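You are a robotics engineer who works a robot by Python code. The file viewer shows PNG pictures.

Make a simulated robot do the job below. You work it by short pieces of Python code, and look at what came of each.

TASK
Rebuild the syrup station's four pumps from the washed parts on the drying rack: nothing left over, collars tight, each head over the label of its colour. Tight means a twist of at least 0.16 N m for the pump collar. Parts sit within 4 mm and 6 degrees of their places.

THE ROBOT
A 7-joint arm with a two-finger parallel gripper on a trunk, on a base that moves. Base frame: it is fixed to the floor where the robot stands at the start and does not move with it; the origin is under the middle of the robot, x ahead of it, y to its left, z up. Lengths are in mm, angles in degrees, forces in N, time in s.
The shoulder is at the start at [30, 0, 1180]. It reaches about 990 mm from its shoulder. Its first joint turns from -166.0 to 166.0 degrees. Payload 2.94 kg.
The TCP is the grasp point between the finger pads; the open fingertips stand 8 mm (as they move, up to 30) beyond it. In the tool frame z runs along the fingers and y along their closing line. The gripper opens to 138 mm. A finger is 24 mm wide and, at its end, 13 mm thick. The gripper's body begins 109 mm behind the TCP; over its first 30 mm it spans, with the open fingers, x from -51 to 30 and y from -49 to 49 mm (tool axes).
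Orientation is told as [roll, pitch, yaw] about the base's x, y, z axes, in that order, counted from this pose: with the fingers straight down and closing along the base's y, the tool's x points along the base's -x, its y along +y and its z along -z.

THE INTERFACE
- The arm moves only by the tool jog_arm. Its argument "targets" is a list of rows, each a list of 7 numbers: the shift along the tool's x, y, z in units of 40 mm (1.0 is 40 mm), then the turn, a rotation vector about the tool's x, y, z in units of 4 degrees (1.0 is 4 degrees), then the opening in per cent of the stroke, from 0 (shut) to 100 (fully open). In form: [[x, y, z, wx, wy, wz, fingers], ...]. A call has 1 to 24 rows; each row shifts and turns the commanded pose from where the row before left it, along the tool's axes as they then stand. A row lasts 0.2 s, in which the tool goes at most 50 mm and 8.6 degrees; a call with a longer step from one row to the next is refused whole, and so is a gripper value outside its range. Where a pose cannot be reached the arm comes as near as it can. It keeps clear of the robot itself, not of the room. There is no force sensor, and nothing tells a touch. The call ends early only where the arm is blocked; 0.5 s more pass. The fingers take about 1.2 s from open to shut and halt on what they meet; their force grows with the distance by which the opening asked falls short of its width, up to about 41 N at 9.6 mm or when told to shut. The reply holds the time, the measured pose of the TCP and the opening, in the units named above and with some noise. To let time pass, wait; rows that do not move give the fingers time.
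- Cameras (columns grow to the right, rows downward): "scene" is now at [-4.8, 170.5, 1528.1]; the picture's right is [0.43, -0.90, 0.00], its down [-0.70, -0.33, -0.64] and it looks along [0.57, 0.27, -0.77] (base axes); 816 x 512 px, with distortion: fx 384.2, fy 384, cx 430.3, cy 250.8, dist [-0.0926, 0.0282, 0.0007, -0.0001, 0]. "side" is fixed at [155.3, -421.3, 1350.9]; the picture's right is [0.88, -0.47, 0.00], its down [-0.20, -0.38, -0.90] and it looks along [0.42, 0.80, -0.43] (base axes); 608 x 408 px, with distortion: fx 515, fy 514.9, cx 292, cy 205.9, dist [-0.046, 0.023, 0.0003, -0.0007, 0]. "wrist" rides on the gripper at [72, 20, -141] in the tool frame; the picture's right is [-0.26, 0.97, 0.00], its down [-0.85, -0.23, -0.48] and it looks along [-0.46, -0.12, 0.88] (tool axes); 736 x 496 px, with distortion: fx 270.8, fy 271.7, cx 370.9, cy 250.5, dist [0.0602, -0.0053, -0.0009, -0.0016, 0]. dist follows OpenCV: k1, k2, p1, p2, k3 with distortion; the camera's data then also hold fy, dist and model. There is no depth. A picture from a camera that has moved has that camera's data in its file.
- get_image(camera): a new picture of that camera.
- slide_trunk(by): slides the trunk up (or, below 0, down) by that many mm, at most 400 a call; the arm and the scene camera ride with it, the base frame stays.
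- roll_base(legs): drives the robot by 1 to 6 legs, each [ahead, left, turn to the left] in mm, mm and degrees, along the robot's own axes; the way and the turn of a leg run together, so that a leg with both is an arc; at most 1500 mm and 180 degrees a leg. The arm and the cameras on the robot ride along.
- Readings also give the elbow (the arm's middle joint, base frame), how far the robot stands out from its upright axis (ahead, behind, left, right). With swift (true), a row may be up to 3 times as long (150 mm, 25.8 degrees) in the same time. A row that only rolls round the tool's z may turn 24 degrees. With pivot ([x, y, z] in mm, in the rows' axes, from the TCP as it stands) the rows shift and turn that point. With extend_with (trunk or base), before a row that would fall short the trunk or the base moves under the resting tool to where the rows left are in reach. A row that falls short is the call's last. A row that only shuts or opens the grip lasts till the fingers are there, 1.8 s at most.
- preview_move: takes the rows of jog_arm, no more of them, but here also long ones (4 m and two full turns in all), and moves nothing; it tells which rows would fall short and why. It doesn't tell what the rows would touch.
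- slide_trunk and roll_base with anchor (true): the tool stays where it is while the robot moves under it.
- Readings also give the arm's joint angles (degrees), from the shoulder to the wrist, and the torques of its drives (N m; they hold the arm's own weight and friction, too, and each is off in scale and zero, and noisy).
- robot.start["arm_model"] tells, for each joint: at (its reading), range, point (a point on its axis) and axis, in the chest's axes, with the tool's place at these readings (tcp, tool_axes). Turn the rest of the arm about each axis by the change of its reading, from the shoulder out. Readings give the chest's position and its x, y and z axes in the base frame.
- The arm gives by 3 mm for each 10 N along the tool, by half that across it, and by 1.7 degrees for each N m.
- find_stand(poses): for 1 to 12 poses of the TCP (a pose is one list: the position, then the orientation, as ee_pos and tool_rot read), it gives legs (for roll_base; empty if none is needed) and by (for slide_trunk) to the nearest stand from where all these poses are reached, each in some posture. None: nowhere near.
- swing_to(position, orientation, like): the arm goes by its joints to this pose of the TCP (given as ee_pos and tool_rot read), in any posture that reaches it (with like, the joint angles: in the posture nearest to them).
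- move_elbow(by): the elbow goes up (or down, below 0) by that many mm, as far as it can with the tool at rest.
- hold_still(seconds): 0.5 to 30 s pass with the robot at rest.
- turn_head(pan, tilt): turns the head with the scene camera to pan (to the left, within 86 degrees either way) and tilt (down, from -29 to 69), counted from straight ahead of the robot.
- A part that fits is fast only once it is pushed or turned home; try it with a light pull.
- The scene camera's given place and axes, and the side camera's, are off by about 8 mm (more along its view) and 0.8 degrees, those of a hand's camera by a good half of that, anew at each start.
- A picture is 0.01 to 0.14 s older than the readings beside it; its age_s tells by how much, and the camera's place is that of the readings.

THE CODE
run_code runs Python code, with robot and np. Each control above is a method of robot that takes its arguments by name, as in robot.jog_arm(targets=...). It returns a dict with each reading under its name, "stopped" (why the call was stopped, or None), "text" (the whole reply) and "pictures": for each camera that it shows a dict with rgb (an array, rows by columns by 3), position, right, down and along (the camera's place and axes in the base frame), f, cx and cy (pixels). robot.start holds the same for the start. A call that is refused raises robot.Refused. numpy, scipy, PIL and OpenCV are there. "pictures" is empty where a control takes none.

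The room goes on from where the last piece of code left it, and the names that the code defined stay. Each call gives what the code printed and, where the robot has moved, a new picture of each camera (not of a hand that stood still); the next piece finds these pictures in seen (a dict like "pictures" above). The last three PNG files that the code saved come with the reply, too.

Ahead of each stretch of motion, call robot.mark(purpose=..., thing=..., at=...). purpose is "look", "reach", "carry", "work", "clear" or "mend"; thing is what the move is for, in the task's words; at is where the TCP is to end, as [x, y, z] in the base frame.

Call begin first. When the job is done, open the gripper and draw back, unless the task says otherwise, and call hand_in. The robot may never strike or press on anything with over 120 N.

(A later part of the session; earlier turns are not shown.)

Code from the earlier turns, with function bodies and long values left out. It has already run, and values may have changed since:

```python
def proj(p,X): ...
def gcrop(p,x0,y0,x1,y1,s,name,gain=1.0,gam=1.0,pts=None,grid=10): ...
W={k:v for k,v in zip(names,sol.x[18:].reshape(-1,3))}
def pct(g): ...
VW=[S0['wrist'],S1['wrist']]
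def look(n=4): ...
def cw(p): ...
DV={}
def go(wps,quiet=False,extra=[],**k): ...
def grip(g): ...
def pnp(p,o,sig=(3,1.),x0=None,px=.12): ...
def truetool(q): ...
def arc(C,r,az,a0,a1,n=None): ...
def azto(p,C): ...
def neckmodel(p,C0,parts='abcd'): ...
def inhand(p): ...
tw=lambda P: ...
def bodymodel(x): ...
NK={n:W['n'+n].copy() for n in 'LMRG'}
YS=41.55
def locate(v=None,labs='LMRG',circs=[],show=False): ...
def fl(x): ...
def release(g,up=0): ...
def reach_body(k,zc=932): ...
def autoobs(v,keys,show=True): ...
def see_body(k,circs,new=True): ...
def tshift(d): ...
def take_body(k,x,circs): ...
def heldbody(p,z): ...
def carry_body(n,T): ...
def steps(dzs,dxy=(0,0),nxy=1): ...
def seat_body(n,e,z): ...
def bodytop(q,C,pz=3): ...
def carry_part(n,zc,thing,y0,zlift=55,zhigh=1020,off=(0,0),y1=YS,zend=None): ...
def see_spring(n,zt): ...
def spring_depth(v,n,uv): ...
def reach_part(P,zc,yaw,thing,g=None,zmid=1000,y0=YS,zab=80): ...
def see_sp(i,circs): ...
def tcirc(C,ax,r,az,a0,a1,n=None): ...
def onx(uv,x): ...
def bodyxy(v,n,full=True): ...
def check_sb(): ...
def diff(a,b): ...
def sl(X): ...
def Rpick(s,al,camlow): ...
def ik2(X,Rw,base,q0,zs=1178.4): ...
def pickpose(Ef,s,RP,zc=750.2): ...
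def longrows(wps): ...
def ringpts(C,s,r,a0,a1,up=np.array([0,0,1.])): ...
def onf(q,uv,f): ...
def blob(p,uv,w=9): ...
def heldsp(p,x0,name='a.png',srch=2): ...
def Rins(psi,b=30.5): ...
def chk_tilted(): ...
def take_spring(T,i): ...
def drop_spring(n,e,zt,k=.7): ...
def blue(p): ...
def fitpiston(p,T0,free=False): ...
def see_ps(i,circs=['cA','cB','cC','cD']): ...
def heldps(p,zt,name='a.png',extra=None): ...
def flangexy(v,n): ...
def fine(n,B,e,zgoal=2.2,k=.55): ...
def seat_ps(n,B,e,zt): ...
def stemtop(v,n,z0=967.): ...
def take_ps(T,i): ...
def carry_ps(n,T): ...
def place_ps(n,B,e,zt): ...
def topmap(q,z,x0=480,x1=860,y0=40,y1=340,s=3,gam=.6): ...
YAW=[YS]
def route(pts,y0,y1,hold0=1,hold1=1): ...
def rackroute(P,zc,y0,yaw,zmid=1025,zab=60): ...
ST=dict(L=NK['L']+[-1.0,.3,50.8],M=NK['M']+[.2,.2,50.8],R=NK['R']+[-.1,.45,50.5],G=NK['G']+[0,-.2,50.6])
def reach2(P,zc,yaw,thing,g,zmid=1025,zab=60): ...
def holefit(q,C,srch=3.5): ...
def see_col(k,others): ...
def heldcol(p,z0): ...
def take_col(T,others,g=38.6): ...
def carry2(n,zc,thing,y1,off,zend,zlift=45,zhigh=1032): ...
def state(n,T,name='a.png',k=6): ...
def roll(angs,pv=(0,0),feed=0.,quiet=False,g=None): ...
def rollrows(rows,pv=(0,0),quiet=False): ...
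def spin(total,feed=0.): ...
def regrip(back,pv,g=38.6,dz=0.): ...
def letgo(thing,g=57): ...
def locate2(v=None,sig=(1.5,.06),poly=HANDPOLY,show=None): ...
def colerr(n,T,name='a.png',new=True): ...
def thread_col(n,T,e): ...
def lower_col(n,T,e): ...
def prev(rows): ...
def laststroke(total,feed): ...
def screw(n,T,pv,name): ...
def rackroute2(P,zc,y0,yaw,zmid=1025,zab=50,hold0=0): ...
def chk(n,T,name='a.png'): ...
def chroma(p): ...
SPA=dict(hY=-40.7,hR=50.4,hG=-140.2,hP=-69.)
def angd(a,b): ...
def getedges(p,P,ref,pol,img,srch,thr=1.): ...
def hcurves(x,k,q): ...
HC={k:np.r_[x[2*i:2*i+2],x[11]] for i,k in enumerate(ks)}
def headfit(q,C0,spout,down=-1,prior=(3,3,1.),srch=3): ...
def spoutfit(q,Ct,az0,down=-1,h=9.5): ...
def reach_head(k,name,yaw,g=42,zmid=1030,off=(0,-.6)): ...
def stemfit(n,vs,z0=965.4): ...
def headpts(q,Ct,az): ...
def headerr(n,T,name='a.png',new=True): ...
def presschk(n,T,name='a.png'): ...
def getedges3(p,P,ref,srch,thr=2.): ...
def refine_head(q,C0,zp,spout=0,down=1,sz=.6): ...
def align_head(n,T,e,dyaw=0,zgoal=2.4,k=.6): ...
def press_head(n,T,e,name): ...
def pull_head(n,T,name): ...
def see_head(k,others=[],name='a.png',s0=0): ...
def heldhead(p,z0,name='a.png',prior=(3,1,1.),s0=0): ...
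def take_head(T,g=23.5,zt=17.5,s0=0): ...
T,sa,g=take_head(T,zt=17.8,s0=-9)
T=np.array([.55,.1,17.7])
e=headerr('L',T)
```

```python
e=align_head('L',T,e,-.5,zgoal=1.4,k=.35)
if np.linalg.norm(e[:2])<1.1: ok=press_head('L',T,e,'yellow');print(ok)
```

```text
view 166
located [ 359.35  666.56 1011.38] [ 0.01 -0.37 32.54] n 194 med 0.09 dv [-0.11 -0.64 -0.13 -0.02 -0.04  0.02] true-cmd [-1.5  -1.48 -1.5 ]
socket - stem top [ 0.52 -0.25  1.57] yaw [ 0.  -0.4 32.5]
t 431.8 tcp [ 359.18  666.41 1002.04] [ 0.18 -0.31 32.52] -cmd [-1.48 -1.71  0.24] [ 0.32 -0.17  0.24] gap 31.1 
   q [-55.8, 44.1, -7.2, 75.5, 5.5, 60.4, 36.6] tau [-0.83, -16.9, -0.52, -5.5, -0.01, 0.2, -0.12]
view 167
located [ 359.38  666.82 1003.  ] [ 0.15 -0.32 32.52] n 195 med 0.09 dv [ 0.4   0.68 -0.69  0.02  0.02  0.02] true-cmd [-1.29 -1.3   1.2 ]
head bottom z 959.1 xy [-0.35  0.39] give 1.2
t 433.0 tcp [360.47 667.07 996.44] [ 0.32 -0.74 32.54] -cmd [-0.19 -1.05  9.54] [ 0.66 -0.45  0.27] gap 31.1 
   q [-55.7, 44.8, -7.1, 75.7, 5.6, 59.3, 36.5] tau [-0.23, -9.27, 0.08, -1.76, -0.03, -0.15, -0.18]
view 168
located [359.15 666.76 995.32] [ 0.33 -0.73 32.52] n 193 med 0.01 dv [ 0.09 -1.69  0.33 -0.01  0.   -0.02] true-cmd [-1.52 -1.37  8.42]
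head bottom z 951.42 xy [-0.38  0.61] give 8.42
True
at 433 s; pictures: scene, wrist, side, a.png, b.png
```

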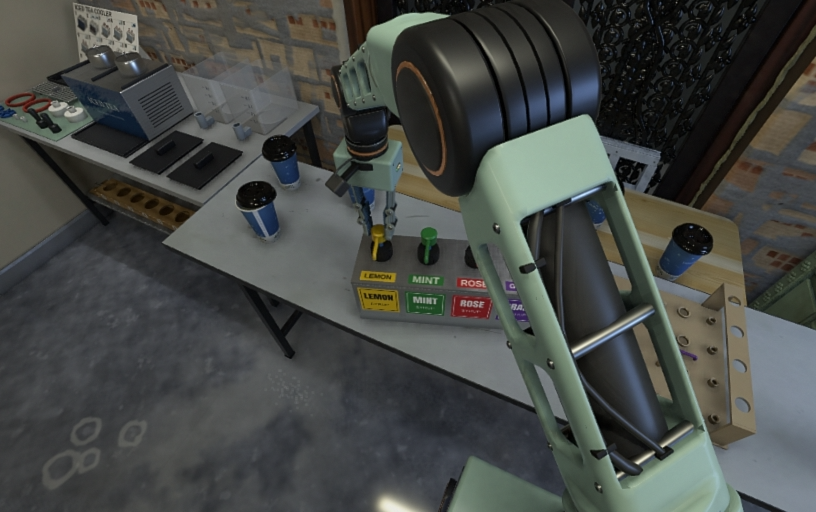

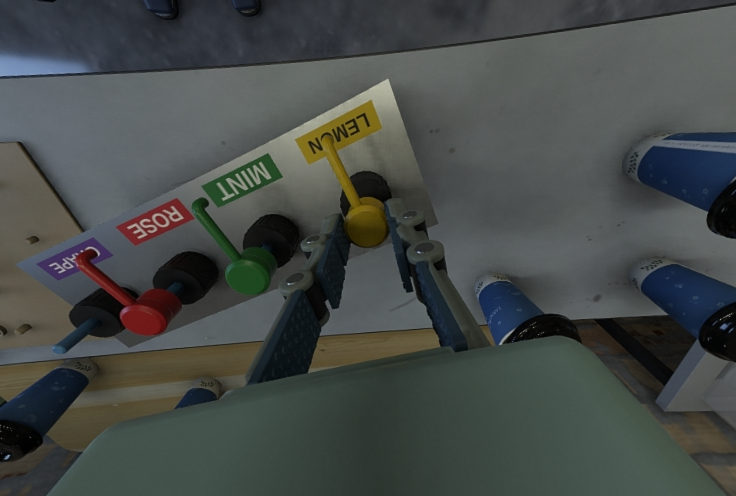

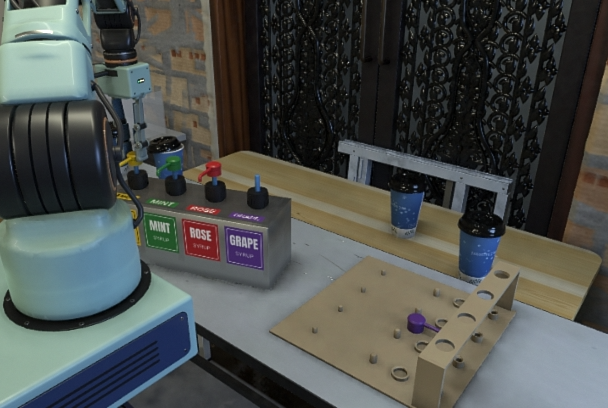

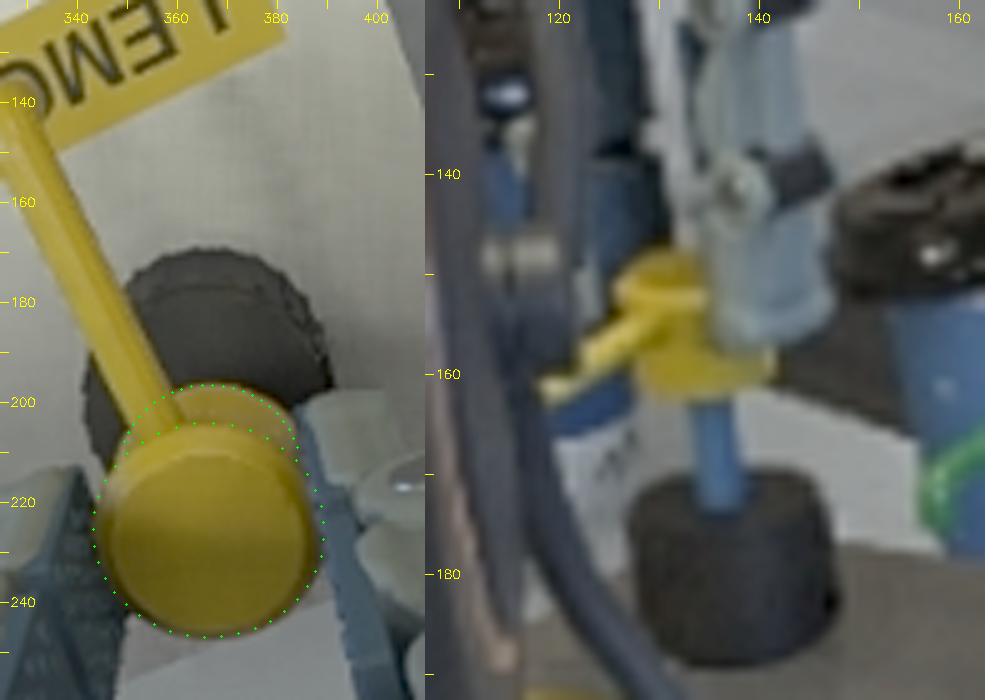

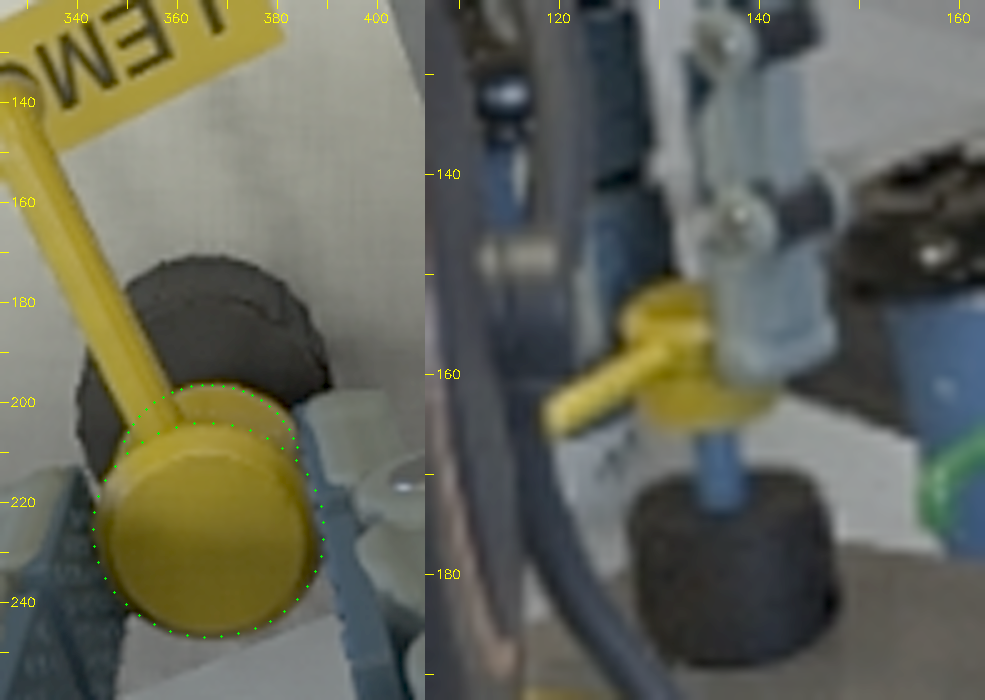

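```python
ok=pull_head('L',T,'yellow');print(ok)
```

```text
t 434.6 tcp [ 359.11  666.38 1011.6 ] [-0.01 -0.15 32.5 ] -cmd [-1.56 -1.74 -2.92] [ 0.08 -0.13  0.23] gap 31.1 
   q [-55.6, 43.6, -7.1, 74.7, 5.4, 61.9, 36.6] tau [-0.16, -21.21, -0.65, -7.33, -0.12, -0.03, -0.19]
view 169
located [ 359.55  667.21 1011.7 ] [-0.01 -0.16 32.54] n 191 med 0.09 dv [ 0.61  0.61  0.23  0.01 -0.02  0.03] true-cmd [-1.11 -0.91 -2.82]
head bottom z 967.8 xy [-0.21  0.61] give -2.82
t 435.9 tcp [359.68 667.2  995.14] [ 0.11 -0.29 32.42] -cmd [-1.1  -0.7   2.02] [ 0.25 -0.19  0.14] gap 31.1 
   q [-55.5, 44.8, -6.9, 75.5, 5.4, 59.7, 36.6] tau [-0.55, -15.28, -0.44, -5.36, -0.04, -0.08, -0.11]
view 170
located [360.3  666.96 995.58] [ 0.09 -0.3  32.52] n 192 med 0.09 dv [-0.5   0.64 -0.15  0.01 -0.03  0.1 ] true-cmd [-0.48 -0.93  2.46]
head bottom z 951.68 xy [0.58 0.48] give 2.46
view 171
located [359.52 666.26 992.94] [ 0.   -0.45 32.53] n 193 med 0.01 dv [ 0.26 -0.66 -0.32 -0.02 -0.07  0.04] true-cmd [-1.25 -1.64 -1.38]
[-1.41  0.02 65.51] 980.2 [221.5   3.2   5.3]
True
at 437 s; pictures: scene, wrist, side, a.png, b.png, c.png
```

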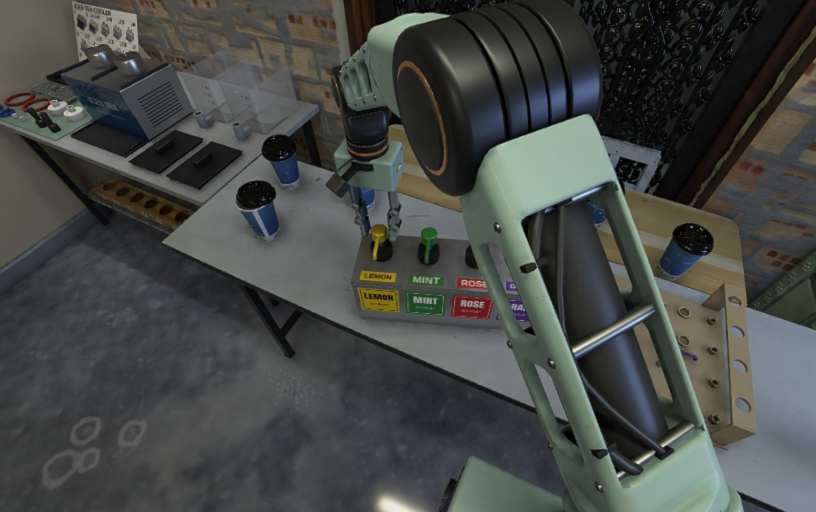

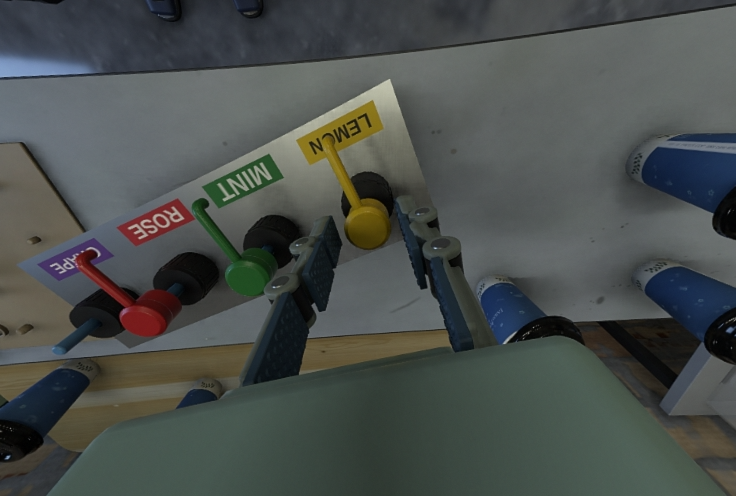

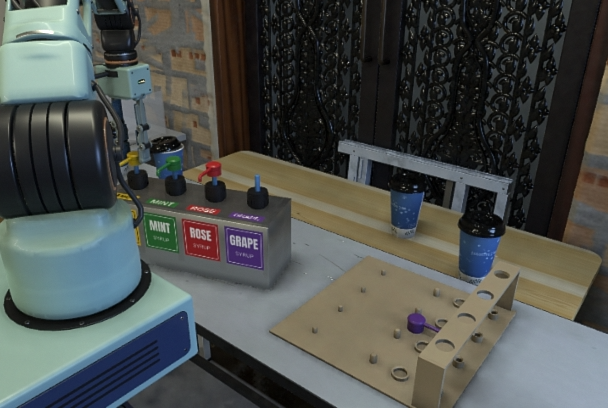

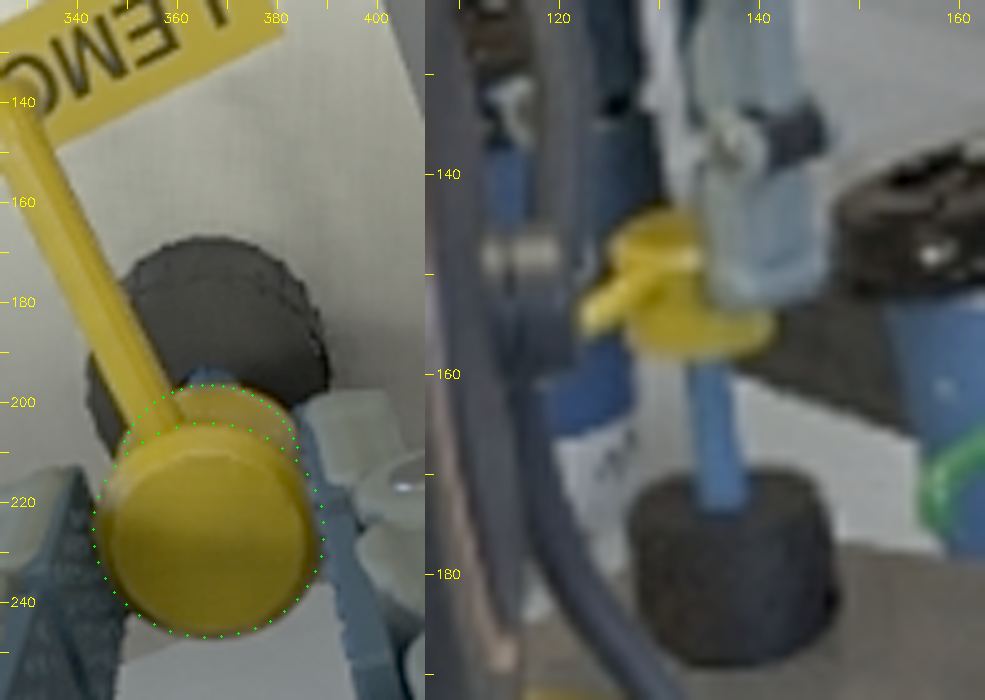

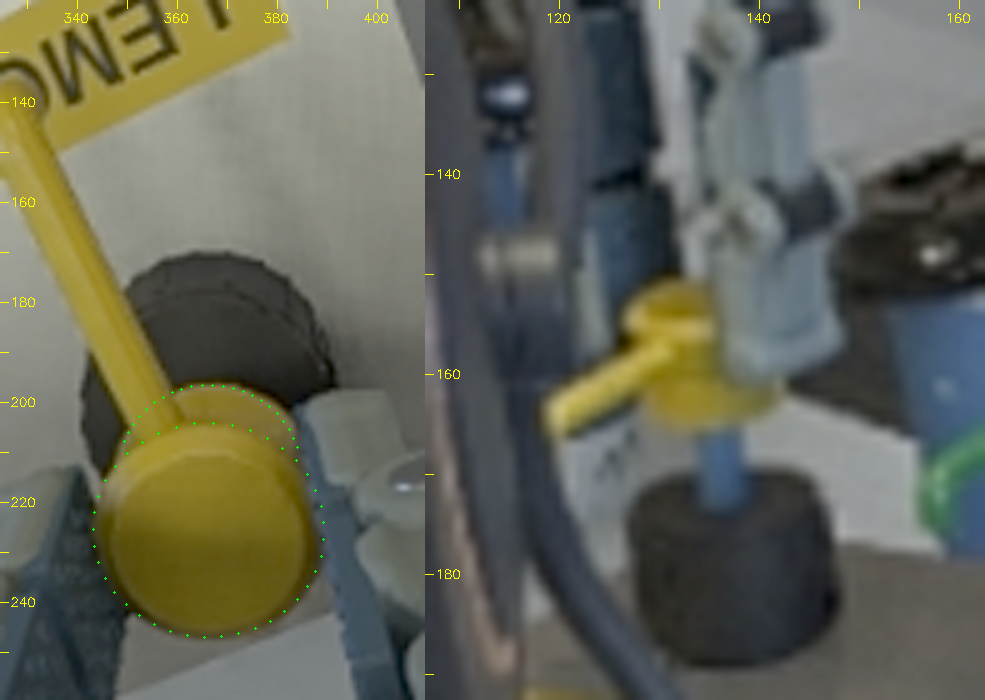

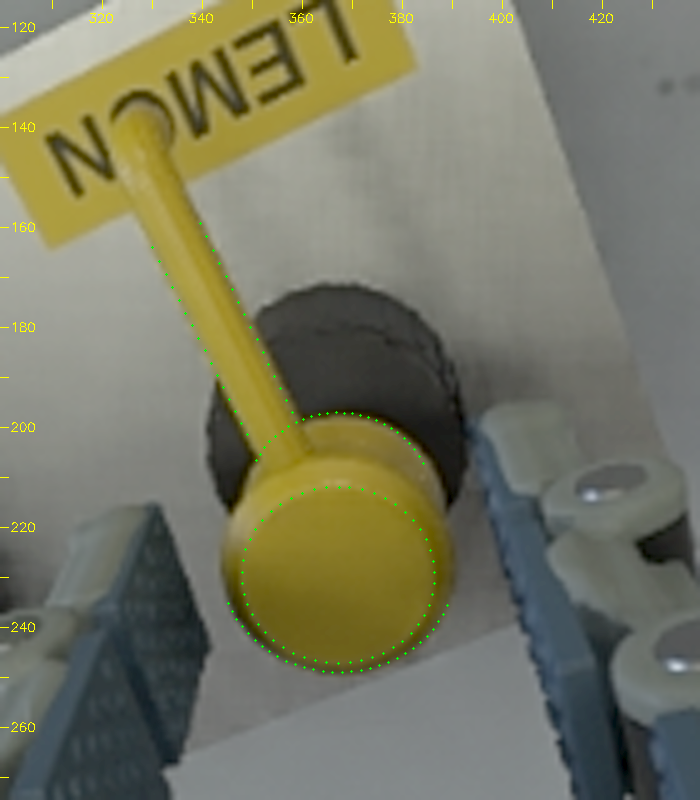

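```python
P=HC['hP']+[-1.2,.2,0];yw=SPA['hP']+180-9;wp=rackroute2(P,802,YAW[0],yw,zmid=1037,zab=45,hold0=1)
t=robot.preview_move(targets=longrows(wp))['text'];print(t)
if 'every row is in reach' in t:
    robot.mark(purpose='reach',thing='purple head',at=[float(P[0]),float(P[1]),796.])
    r=go(wp,v=46,w=8.3,acc=8,blend=30,g=pct(40.5),gspan=(.3,.4));YAW[0]=yw
    T,sa=see_head('hP',[],s0=-9)
```

```text
every row is in reach
t 441.6 tcp [707.09 128.94 800.46] [ -0.31  -0.04 101.56] -cmd [ 2.95  1.78 -1.54] [ 0.1  -0.29 -0.04] gap 40.8 
   q [18.7, 55.8, 1.3, 92.9, -2.0, 31.0, -96.6] tau [-1.01, -18.81, 0.37, -3.69, 0.02, 0.15, -0.11]
view 172
tcp [707.09 128.94 800.46] by place [ 1.6   2.22 21.84] head in tool [ 0.67  2.47 22.96] 0.28 spout [-9.26  3.11  6.47]
at 442 s; pictures: scene, wrist, side, a.png
```

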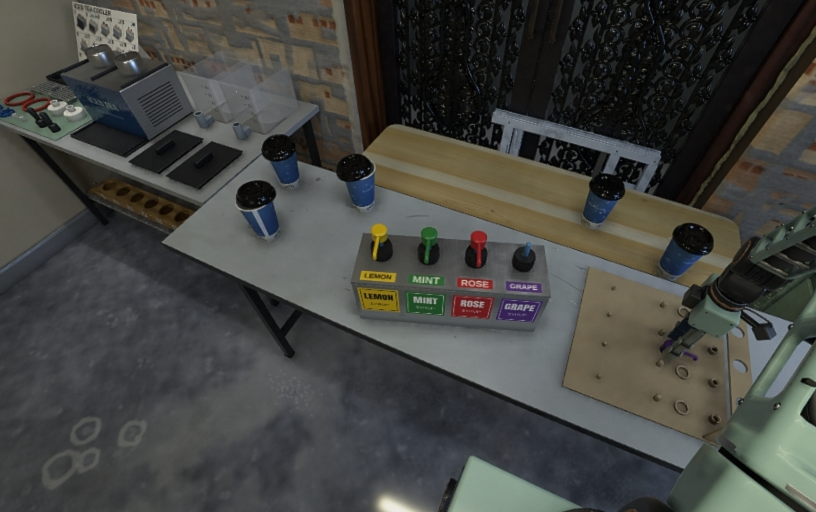

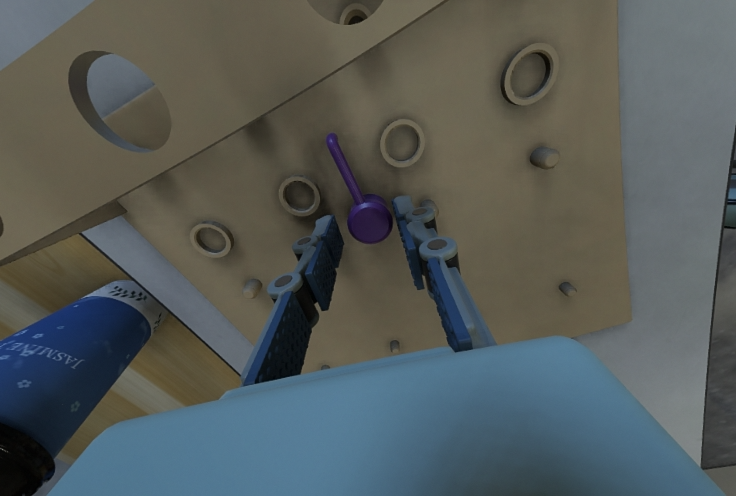

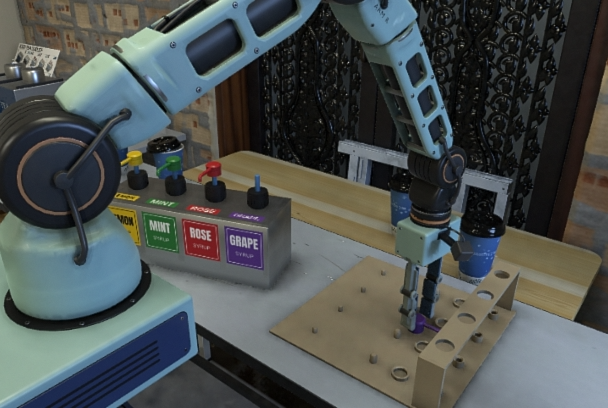

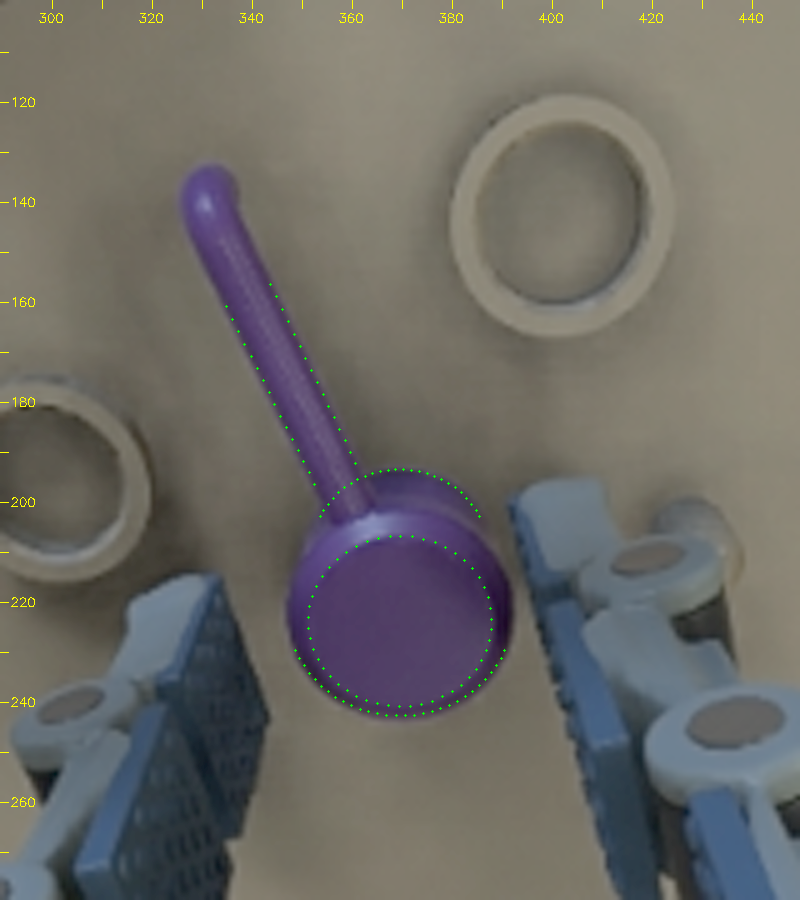

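```python
T,sa,g=take_head(np.array([.8,2.45,22.6]),zt=17.0,s0=-9)
stemfit('G',[143,144,148,150,153]);ST['G']=stemfit('G',[140,143,144,148,150,153,156,157,160]);ST['G'][2]=966.0
```

```text
t 442.2 tcp [705.13 127.21 796.58] [ -0.42   0.06 102.08] -cmd [ 2.46  0.84 -0.38] [ 0.03 -0.42  0.48] gap 31.2 
   q [18.9, 56.1, 1.4, 93.4, -2.3, 30.2, -97.0] tau [-0.52, -17.67, 0.32, -3.22, -0.08, 0.39, -0.12]
view 173
held head [ 1.36  0.13 18.79] 0.29 refined [ 0.81  0.46 18.79] [-0.24, -0.47] spout [-8.82  3.08  5.96]
G [143, 144, 148, 150, 153] [ 0.97 -0.76 50.25] 964.95 0.09
G [140, 143, 144, 148, 150, 153, 156, 157, 160] [ 0.03 -0.44 51.64] 966.34 0.1
at 442 s; pictures: scene, wrist, side, a.png
```

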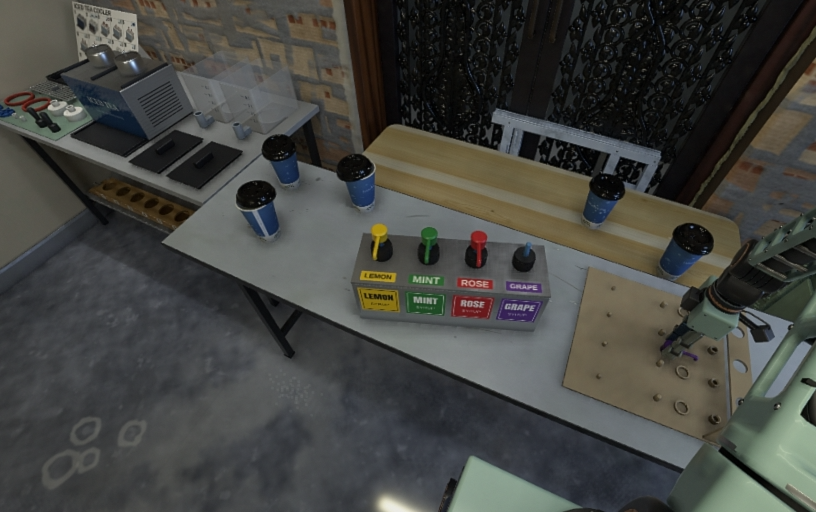

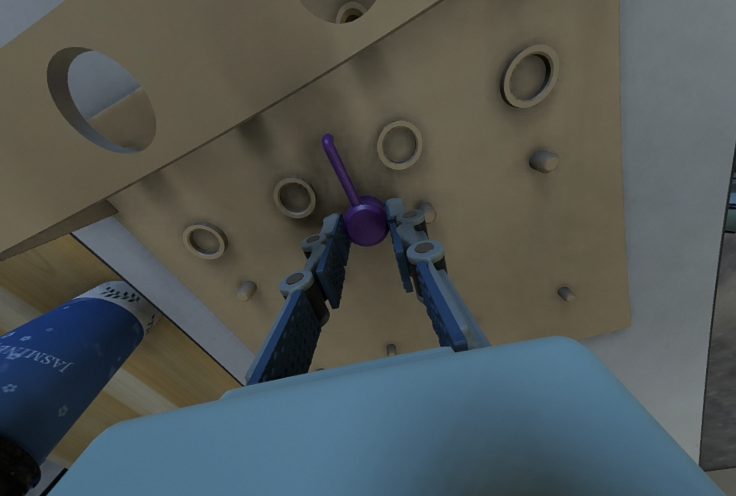

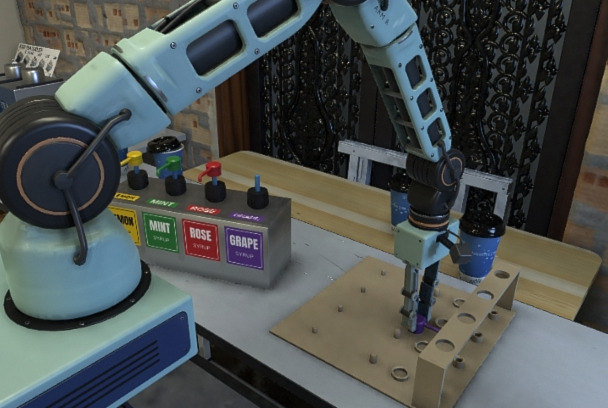

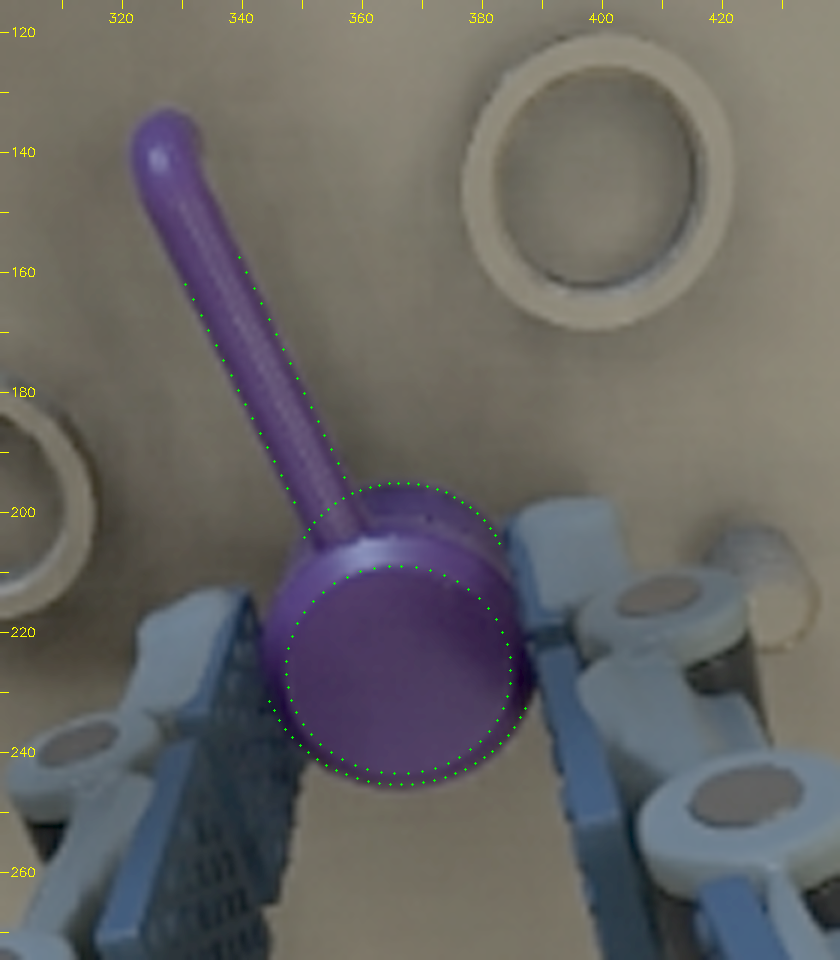

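```python
T=np.array([1.25,.15,18.4]);ST['G']=NK['G']+[.2,-.5,51.2]
r=carry2('G',ST['G'][2]+5.5+26.2+T[2],'purple head onto the grape pump',YS+sa-.4,T+[.3,0,0],996,zhigh=1036)
e=headerr('G',T);heldhead(VW[-1],T[2],'b.png',prior=(3,1,.3),s0=-9)
```

```text
t 446.1 tcp [ 553.64  451.19 1015.29] [ 0.09 -0.49 32.55] -cmd [ 0.95 -0.71 -0.71] [ 0.34 -0.36  0.22] gap 31.2 
   q [-29.5, 30.9, -9.4, 96.6, 6.2, 52.5, 6.3] tau [-0.42, -15.69, -0.51, -6.14, -0.01, 0.3, -0.18]
view 174
located [ 550.68  452.25 1015.03] [ 0.11 -0.47 32.56] n 117 med 0.08 dv [ 1.83 -2.28 -0.98 -0.02 -0.02  0.  ] true-cmd [-2.01  0.35 -0.97]
socket - stem top [-0.39  1.07  4.52] yaw [ 0.1 -0.5 32.6]
held head [ 1.77  0.21 18.29] 0.29 refined [ 0.97  0.5  18.29] [-0.28, -0.61] spout [-8.91  3.21  5.3 ]
at 446 s; pictures: scene, wrist, side, a.png, b.png
```

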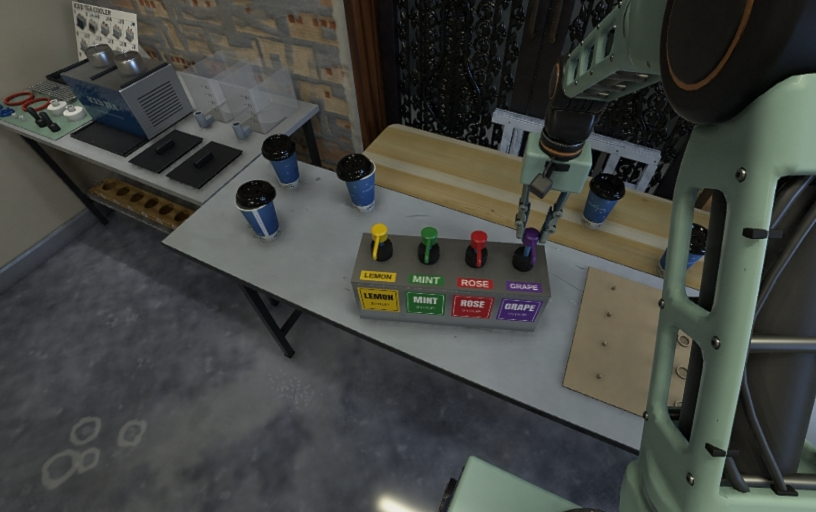

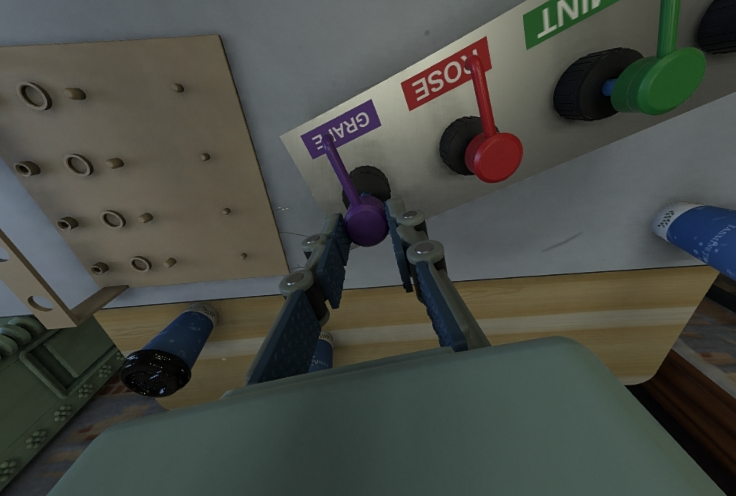

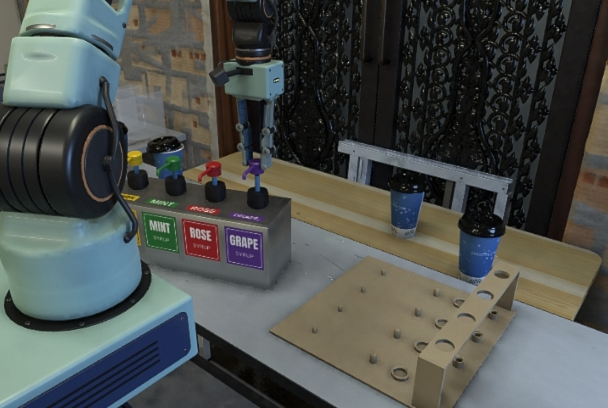

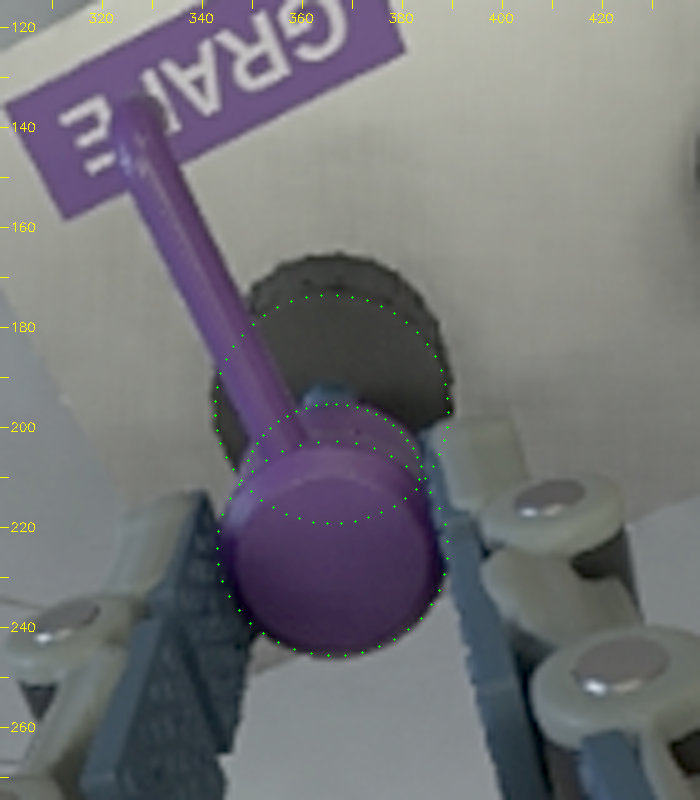

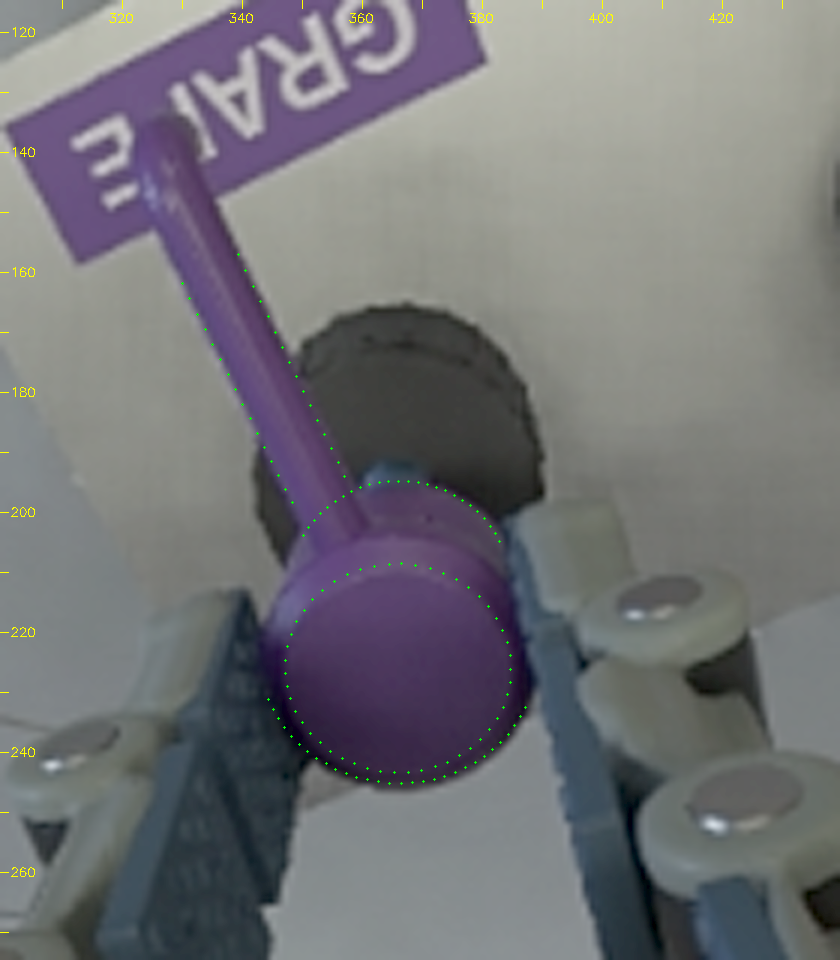

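```python
e=align_head('G',T,e,0,zgoal=1.8,k=.35)
if np.linalg.norm(e[:2])<1.1: ok=press_head('G',T,e,'purple');print(ok)
```

```text
view 175
located [ 552.1   451.04 1012.94] [ 0.3  -0.42 32.58] n 118 med 0.1 dv [-0.21 -0.09 -0.05  0.01 -0.01  0.04] true-cmd [-0.73 -0.49 -0.34]
socket - stem top [ 0.91 -0.04  2.43] yaw [ 0.3 -0.4 32.6]
t 448.1 tcp [ 551.52  450.84 1002.98] [ 0.21 -0.36 32.53] -cmd [-0.98 -0.7   1.64] [ 0.37 -0.19  0.19] gap 31.2 
   q [-29.3, 31.9, -9.2, 97.3, 6.4, 50.9, 6.1] tau [-0.64, -13.84, -0.28, -5.03, 0.0, 0.28, -0.09]
view 176
located [ 551.15  451.46 1002.87] [ 0.2  -0.36 32.58] n 116 med 0.09 dv [ 0.66 -0.22  0.02  0.   -0.02  0.05] true-cmd [-1.36 -0.08  1.52]
head bottom z 958.26 xy [ 0.17 -0.21] give 1.52
t 449.4 tcp [551.69 451.23 996.66] [ 0.2  -0.72 32.56] -cmd [-0.82 -0.31  9.05] [ 0.55 -0.5   0.23] gap 31.2 
   q [-29.2, 32.8, -9.0, 97.3, 6.5, 49.8, 6.1] tau [-1.27, -7.98, -0.1, -1.48, 0.04, -0.19, -0.08]
view 177
located [551.75 452.37 996.  ] [ 0.2  -0.73 32.55] n 113 med 0.08 dv [ 1.06  0.02  0.78  0.   -0.   -0.01] true-cmd [-0.75  0.83  8.39]
head bottom z 951.38 xy [1.01 0.86] give 8.39
True
at 449 s; pictures: scene, wrist, side, a.png, b.png
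```

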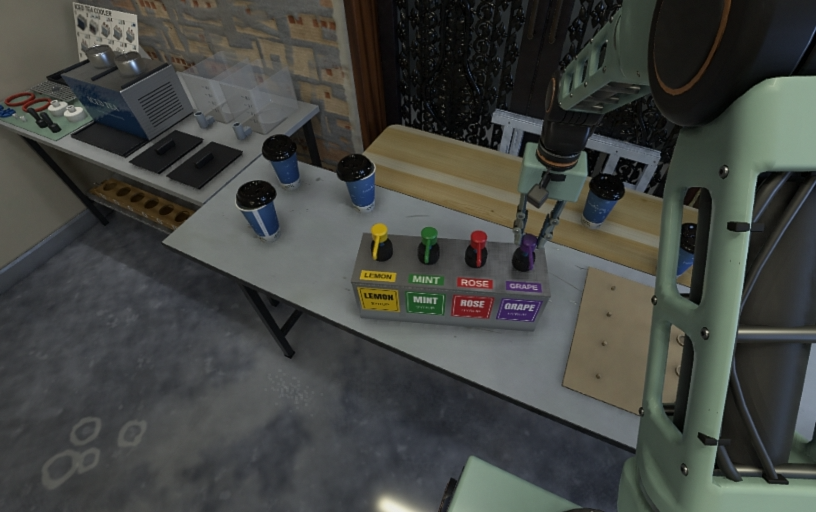

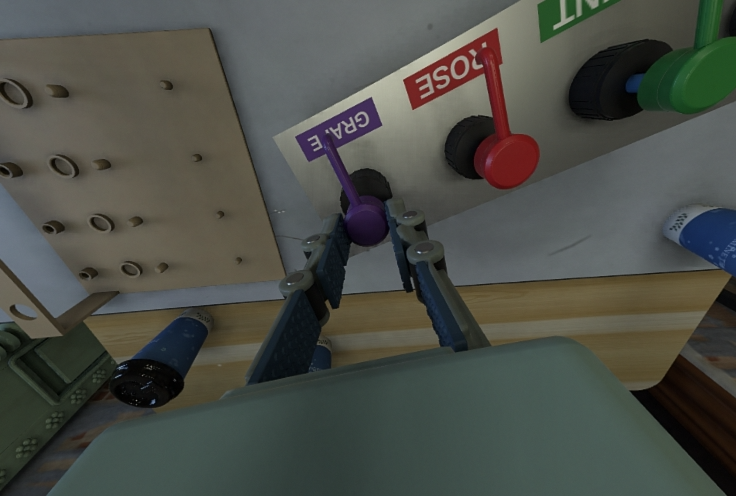

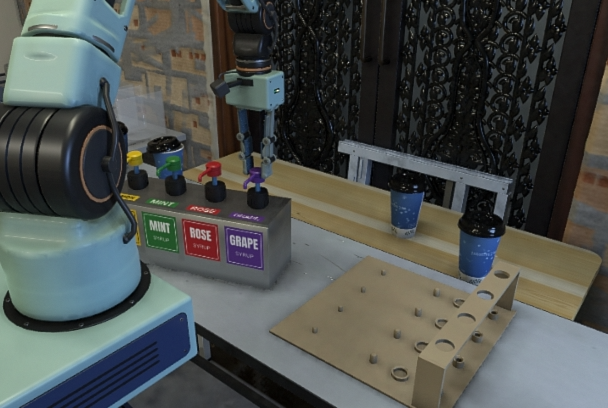

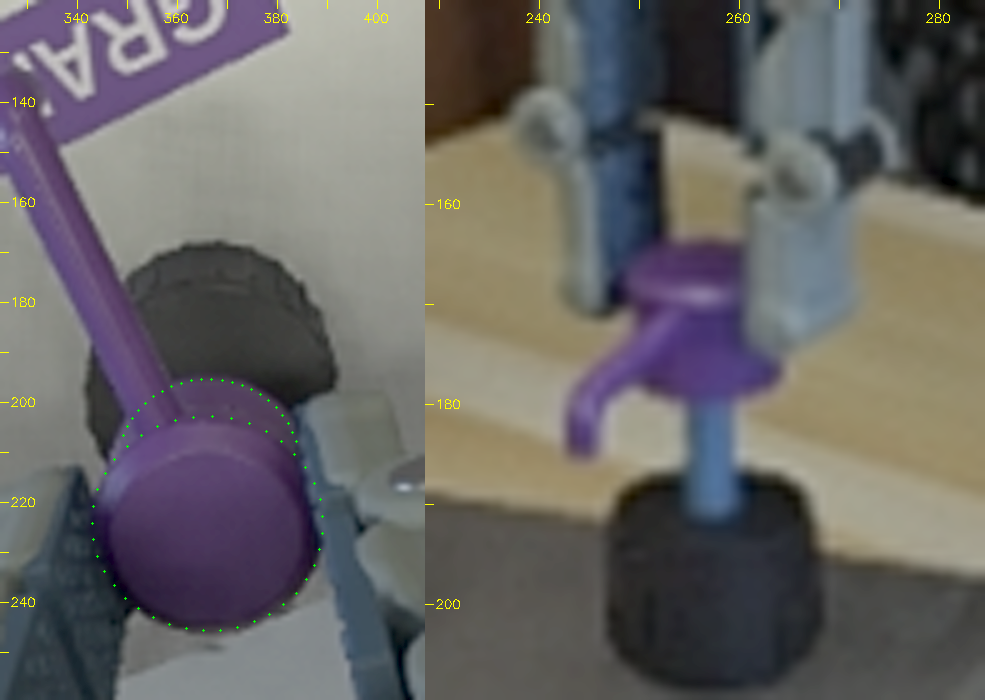

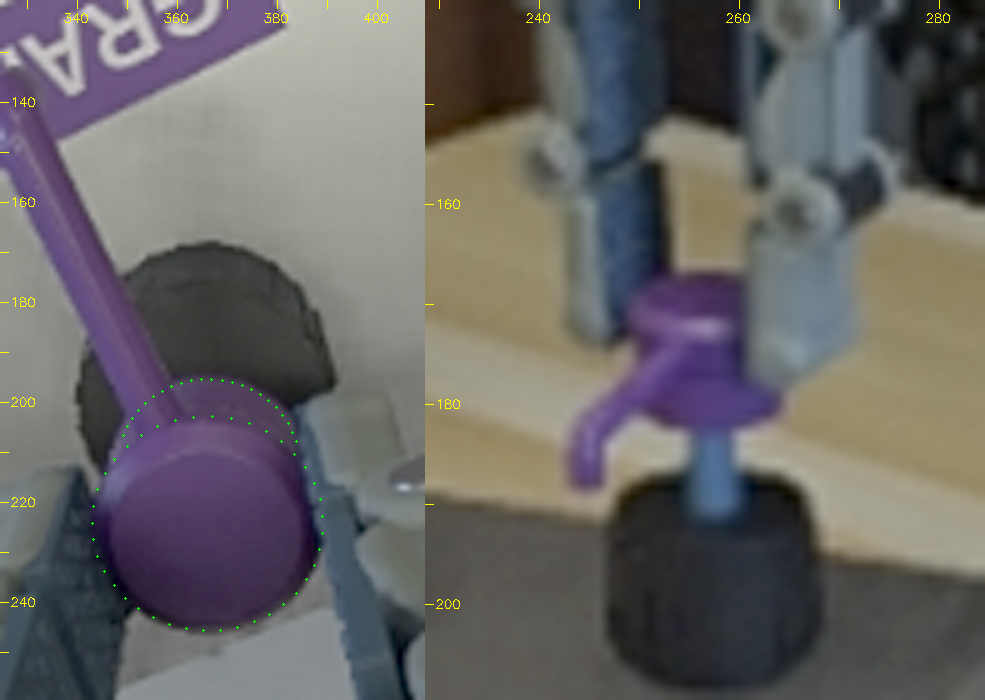

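```python
ok=pull_head('G',T,'purple');print(ok)
```

```text
t 451.1 tcp [ 552.28  450.8  1012.09] [ 0.17 -0.27 32.59] -cmd [-0.23 -0.74 -3.11] [ 0.29 -0.14  0.25] gap 31.2 
   q [-29.2, 31.0, -9.2, 96.9, 6.0, 52.3, 6.3] tau [-0.72, -19.28, -0.76, -7.61, -0.08, 0.18, -0.1]
view 178
located [ 551.22  450.92 1012.52] [ 0.16 -0.27 32.6 ] n 119 med 0.1 dv [ 0.43 -0.64 -0.85 -0.   -0.    0.01] true-cmd [-1.29 -0.62 -2.67]
head bottom z 967.92 xy [ 0.19 -0.81] give -2.67
t 452.4 tcp [552.85 452.26 996.8 ] [ 0.08 -0.49 32.61] -cmd [0.39 0.35 3.  ] [ 0.34 -0.37  0.28] gap 31.2 
   q [-29.1, 32.7, -8.9, 97.2, 6.3, 50.1, 6.2] tau [-0.11, -13.51, -0.18, -5.31, 0.06, -0.04, -0.15]
view 179
located [551.77 452.42 996.52] [ 0.09 -0.49 32.59] n 116 med 0.09 dv [ 0.49 -0.97 -0.22 -0.01  0.01 -0.02] true-cmd [-0.68  0.51  2.72]
head bottom z 951.91 xy [0.92 0.74] give 2.72
view 180
located [551.24 451.75 995.49] [ 0.12 -0.51 32.6 ] n 115 med 0.09 dv [ 1.52 -0.79 -0.18 -0.   -0.    0.  ] true-cmd [-1.21 -0.17  0.49]
[-1.04  0.12 65.19] 979.9 [221.1   3.2   4.2]
True
at 453 s; pictures: scene, wrist, side, a.png, b.png, c.png
```

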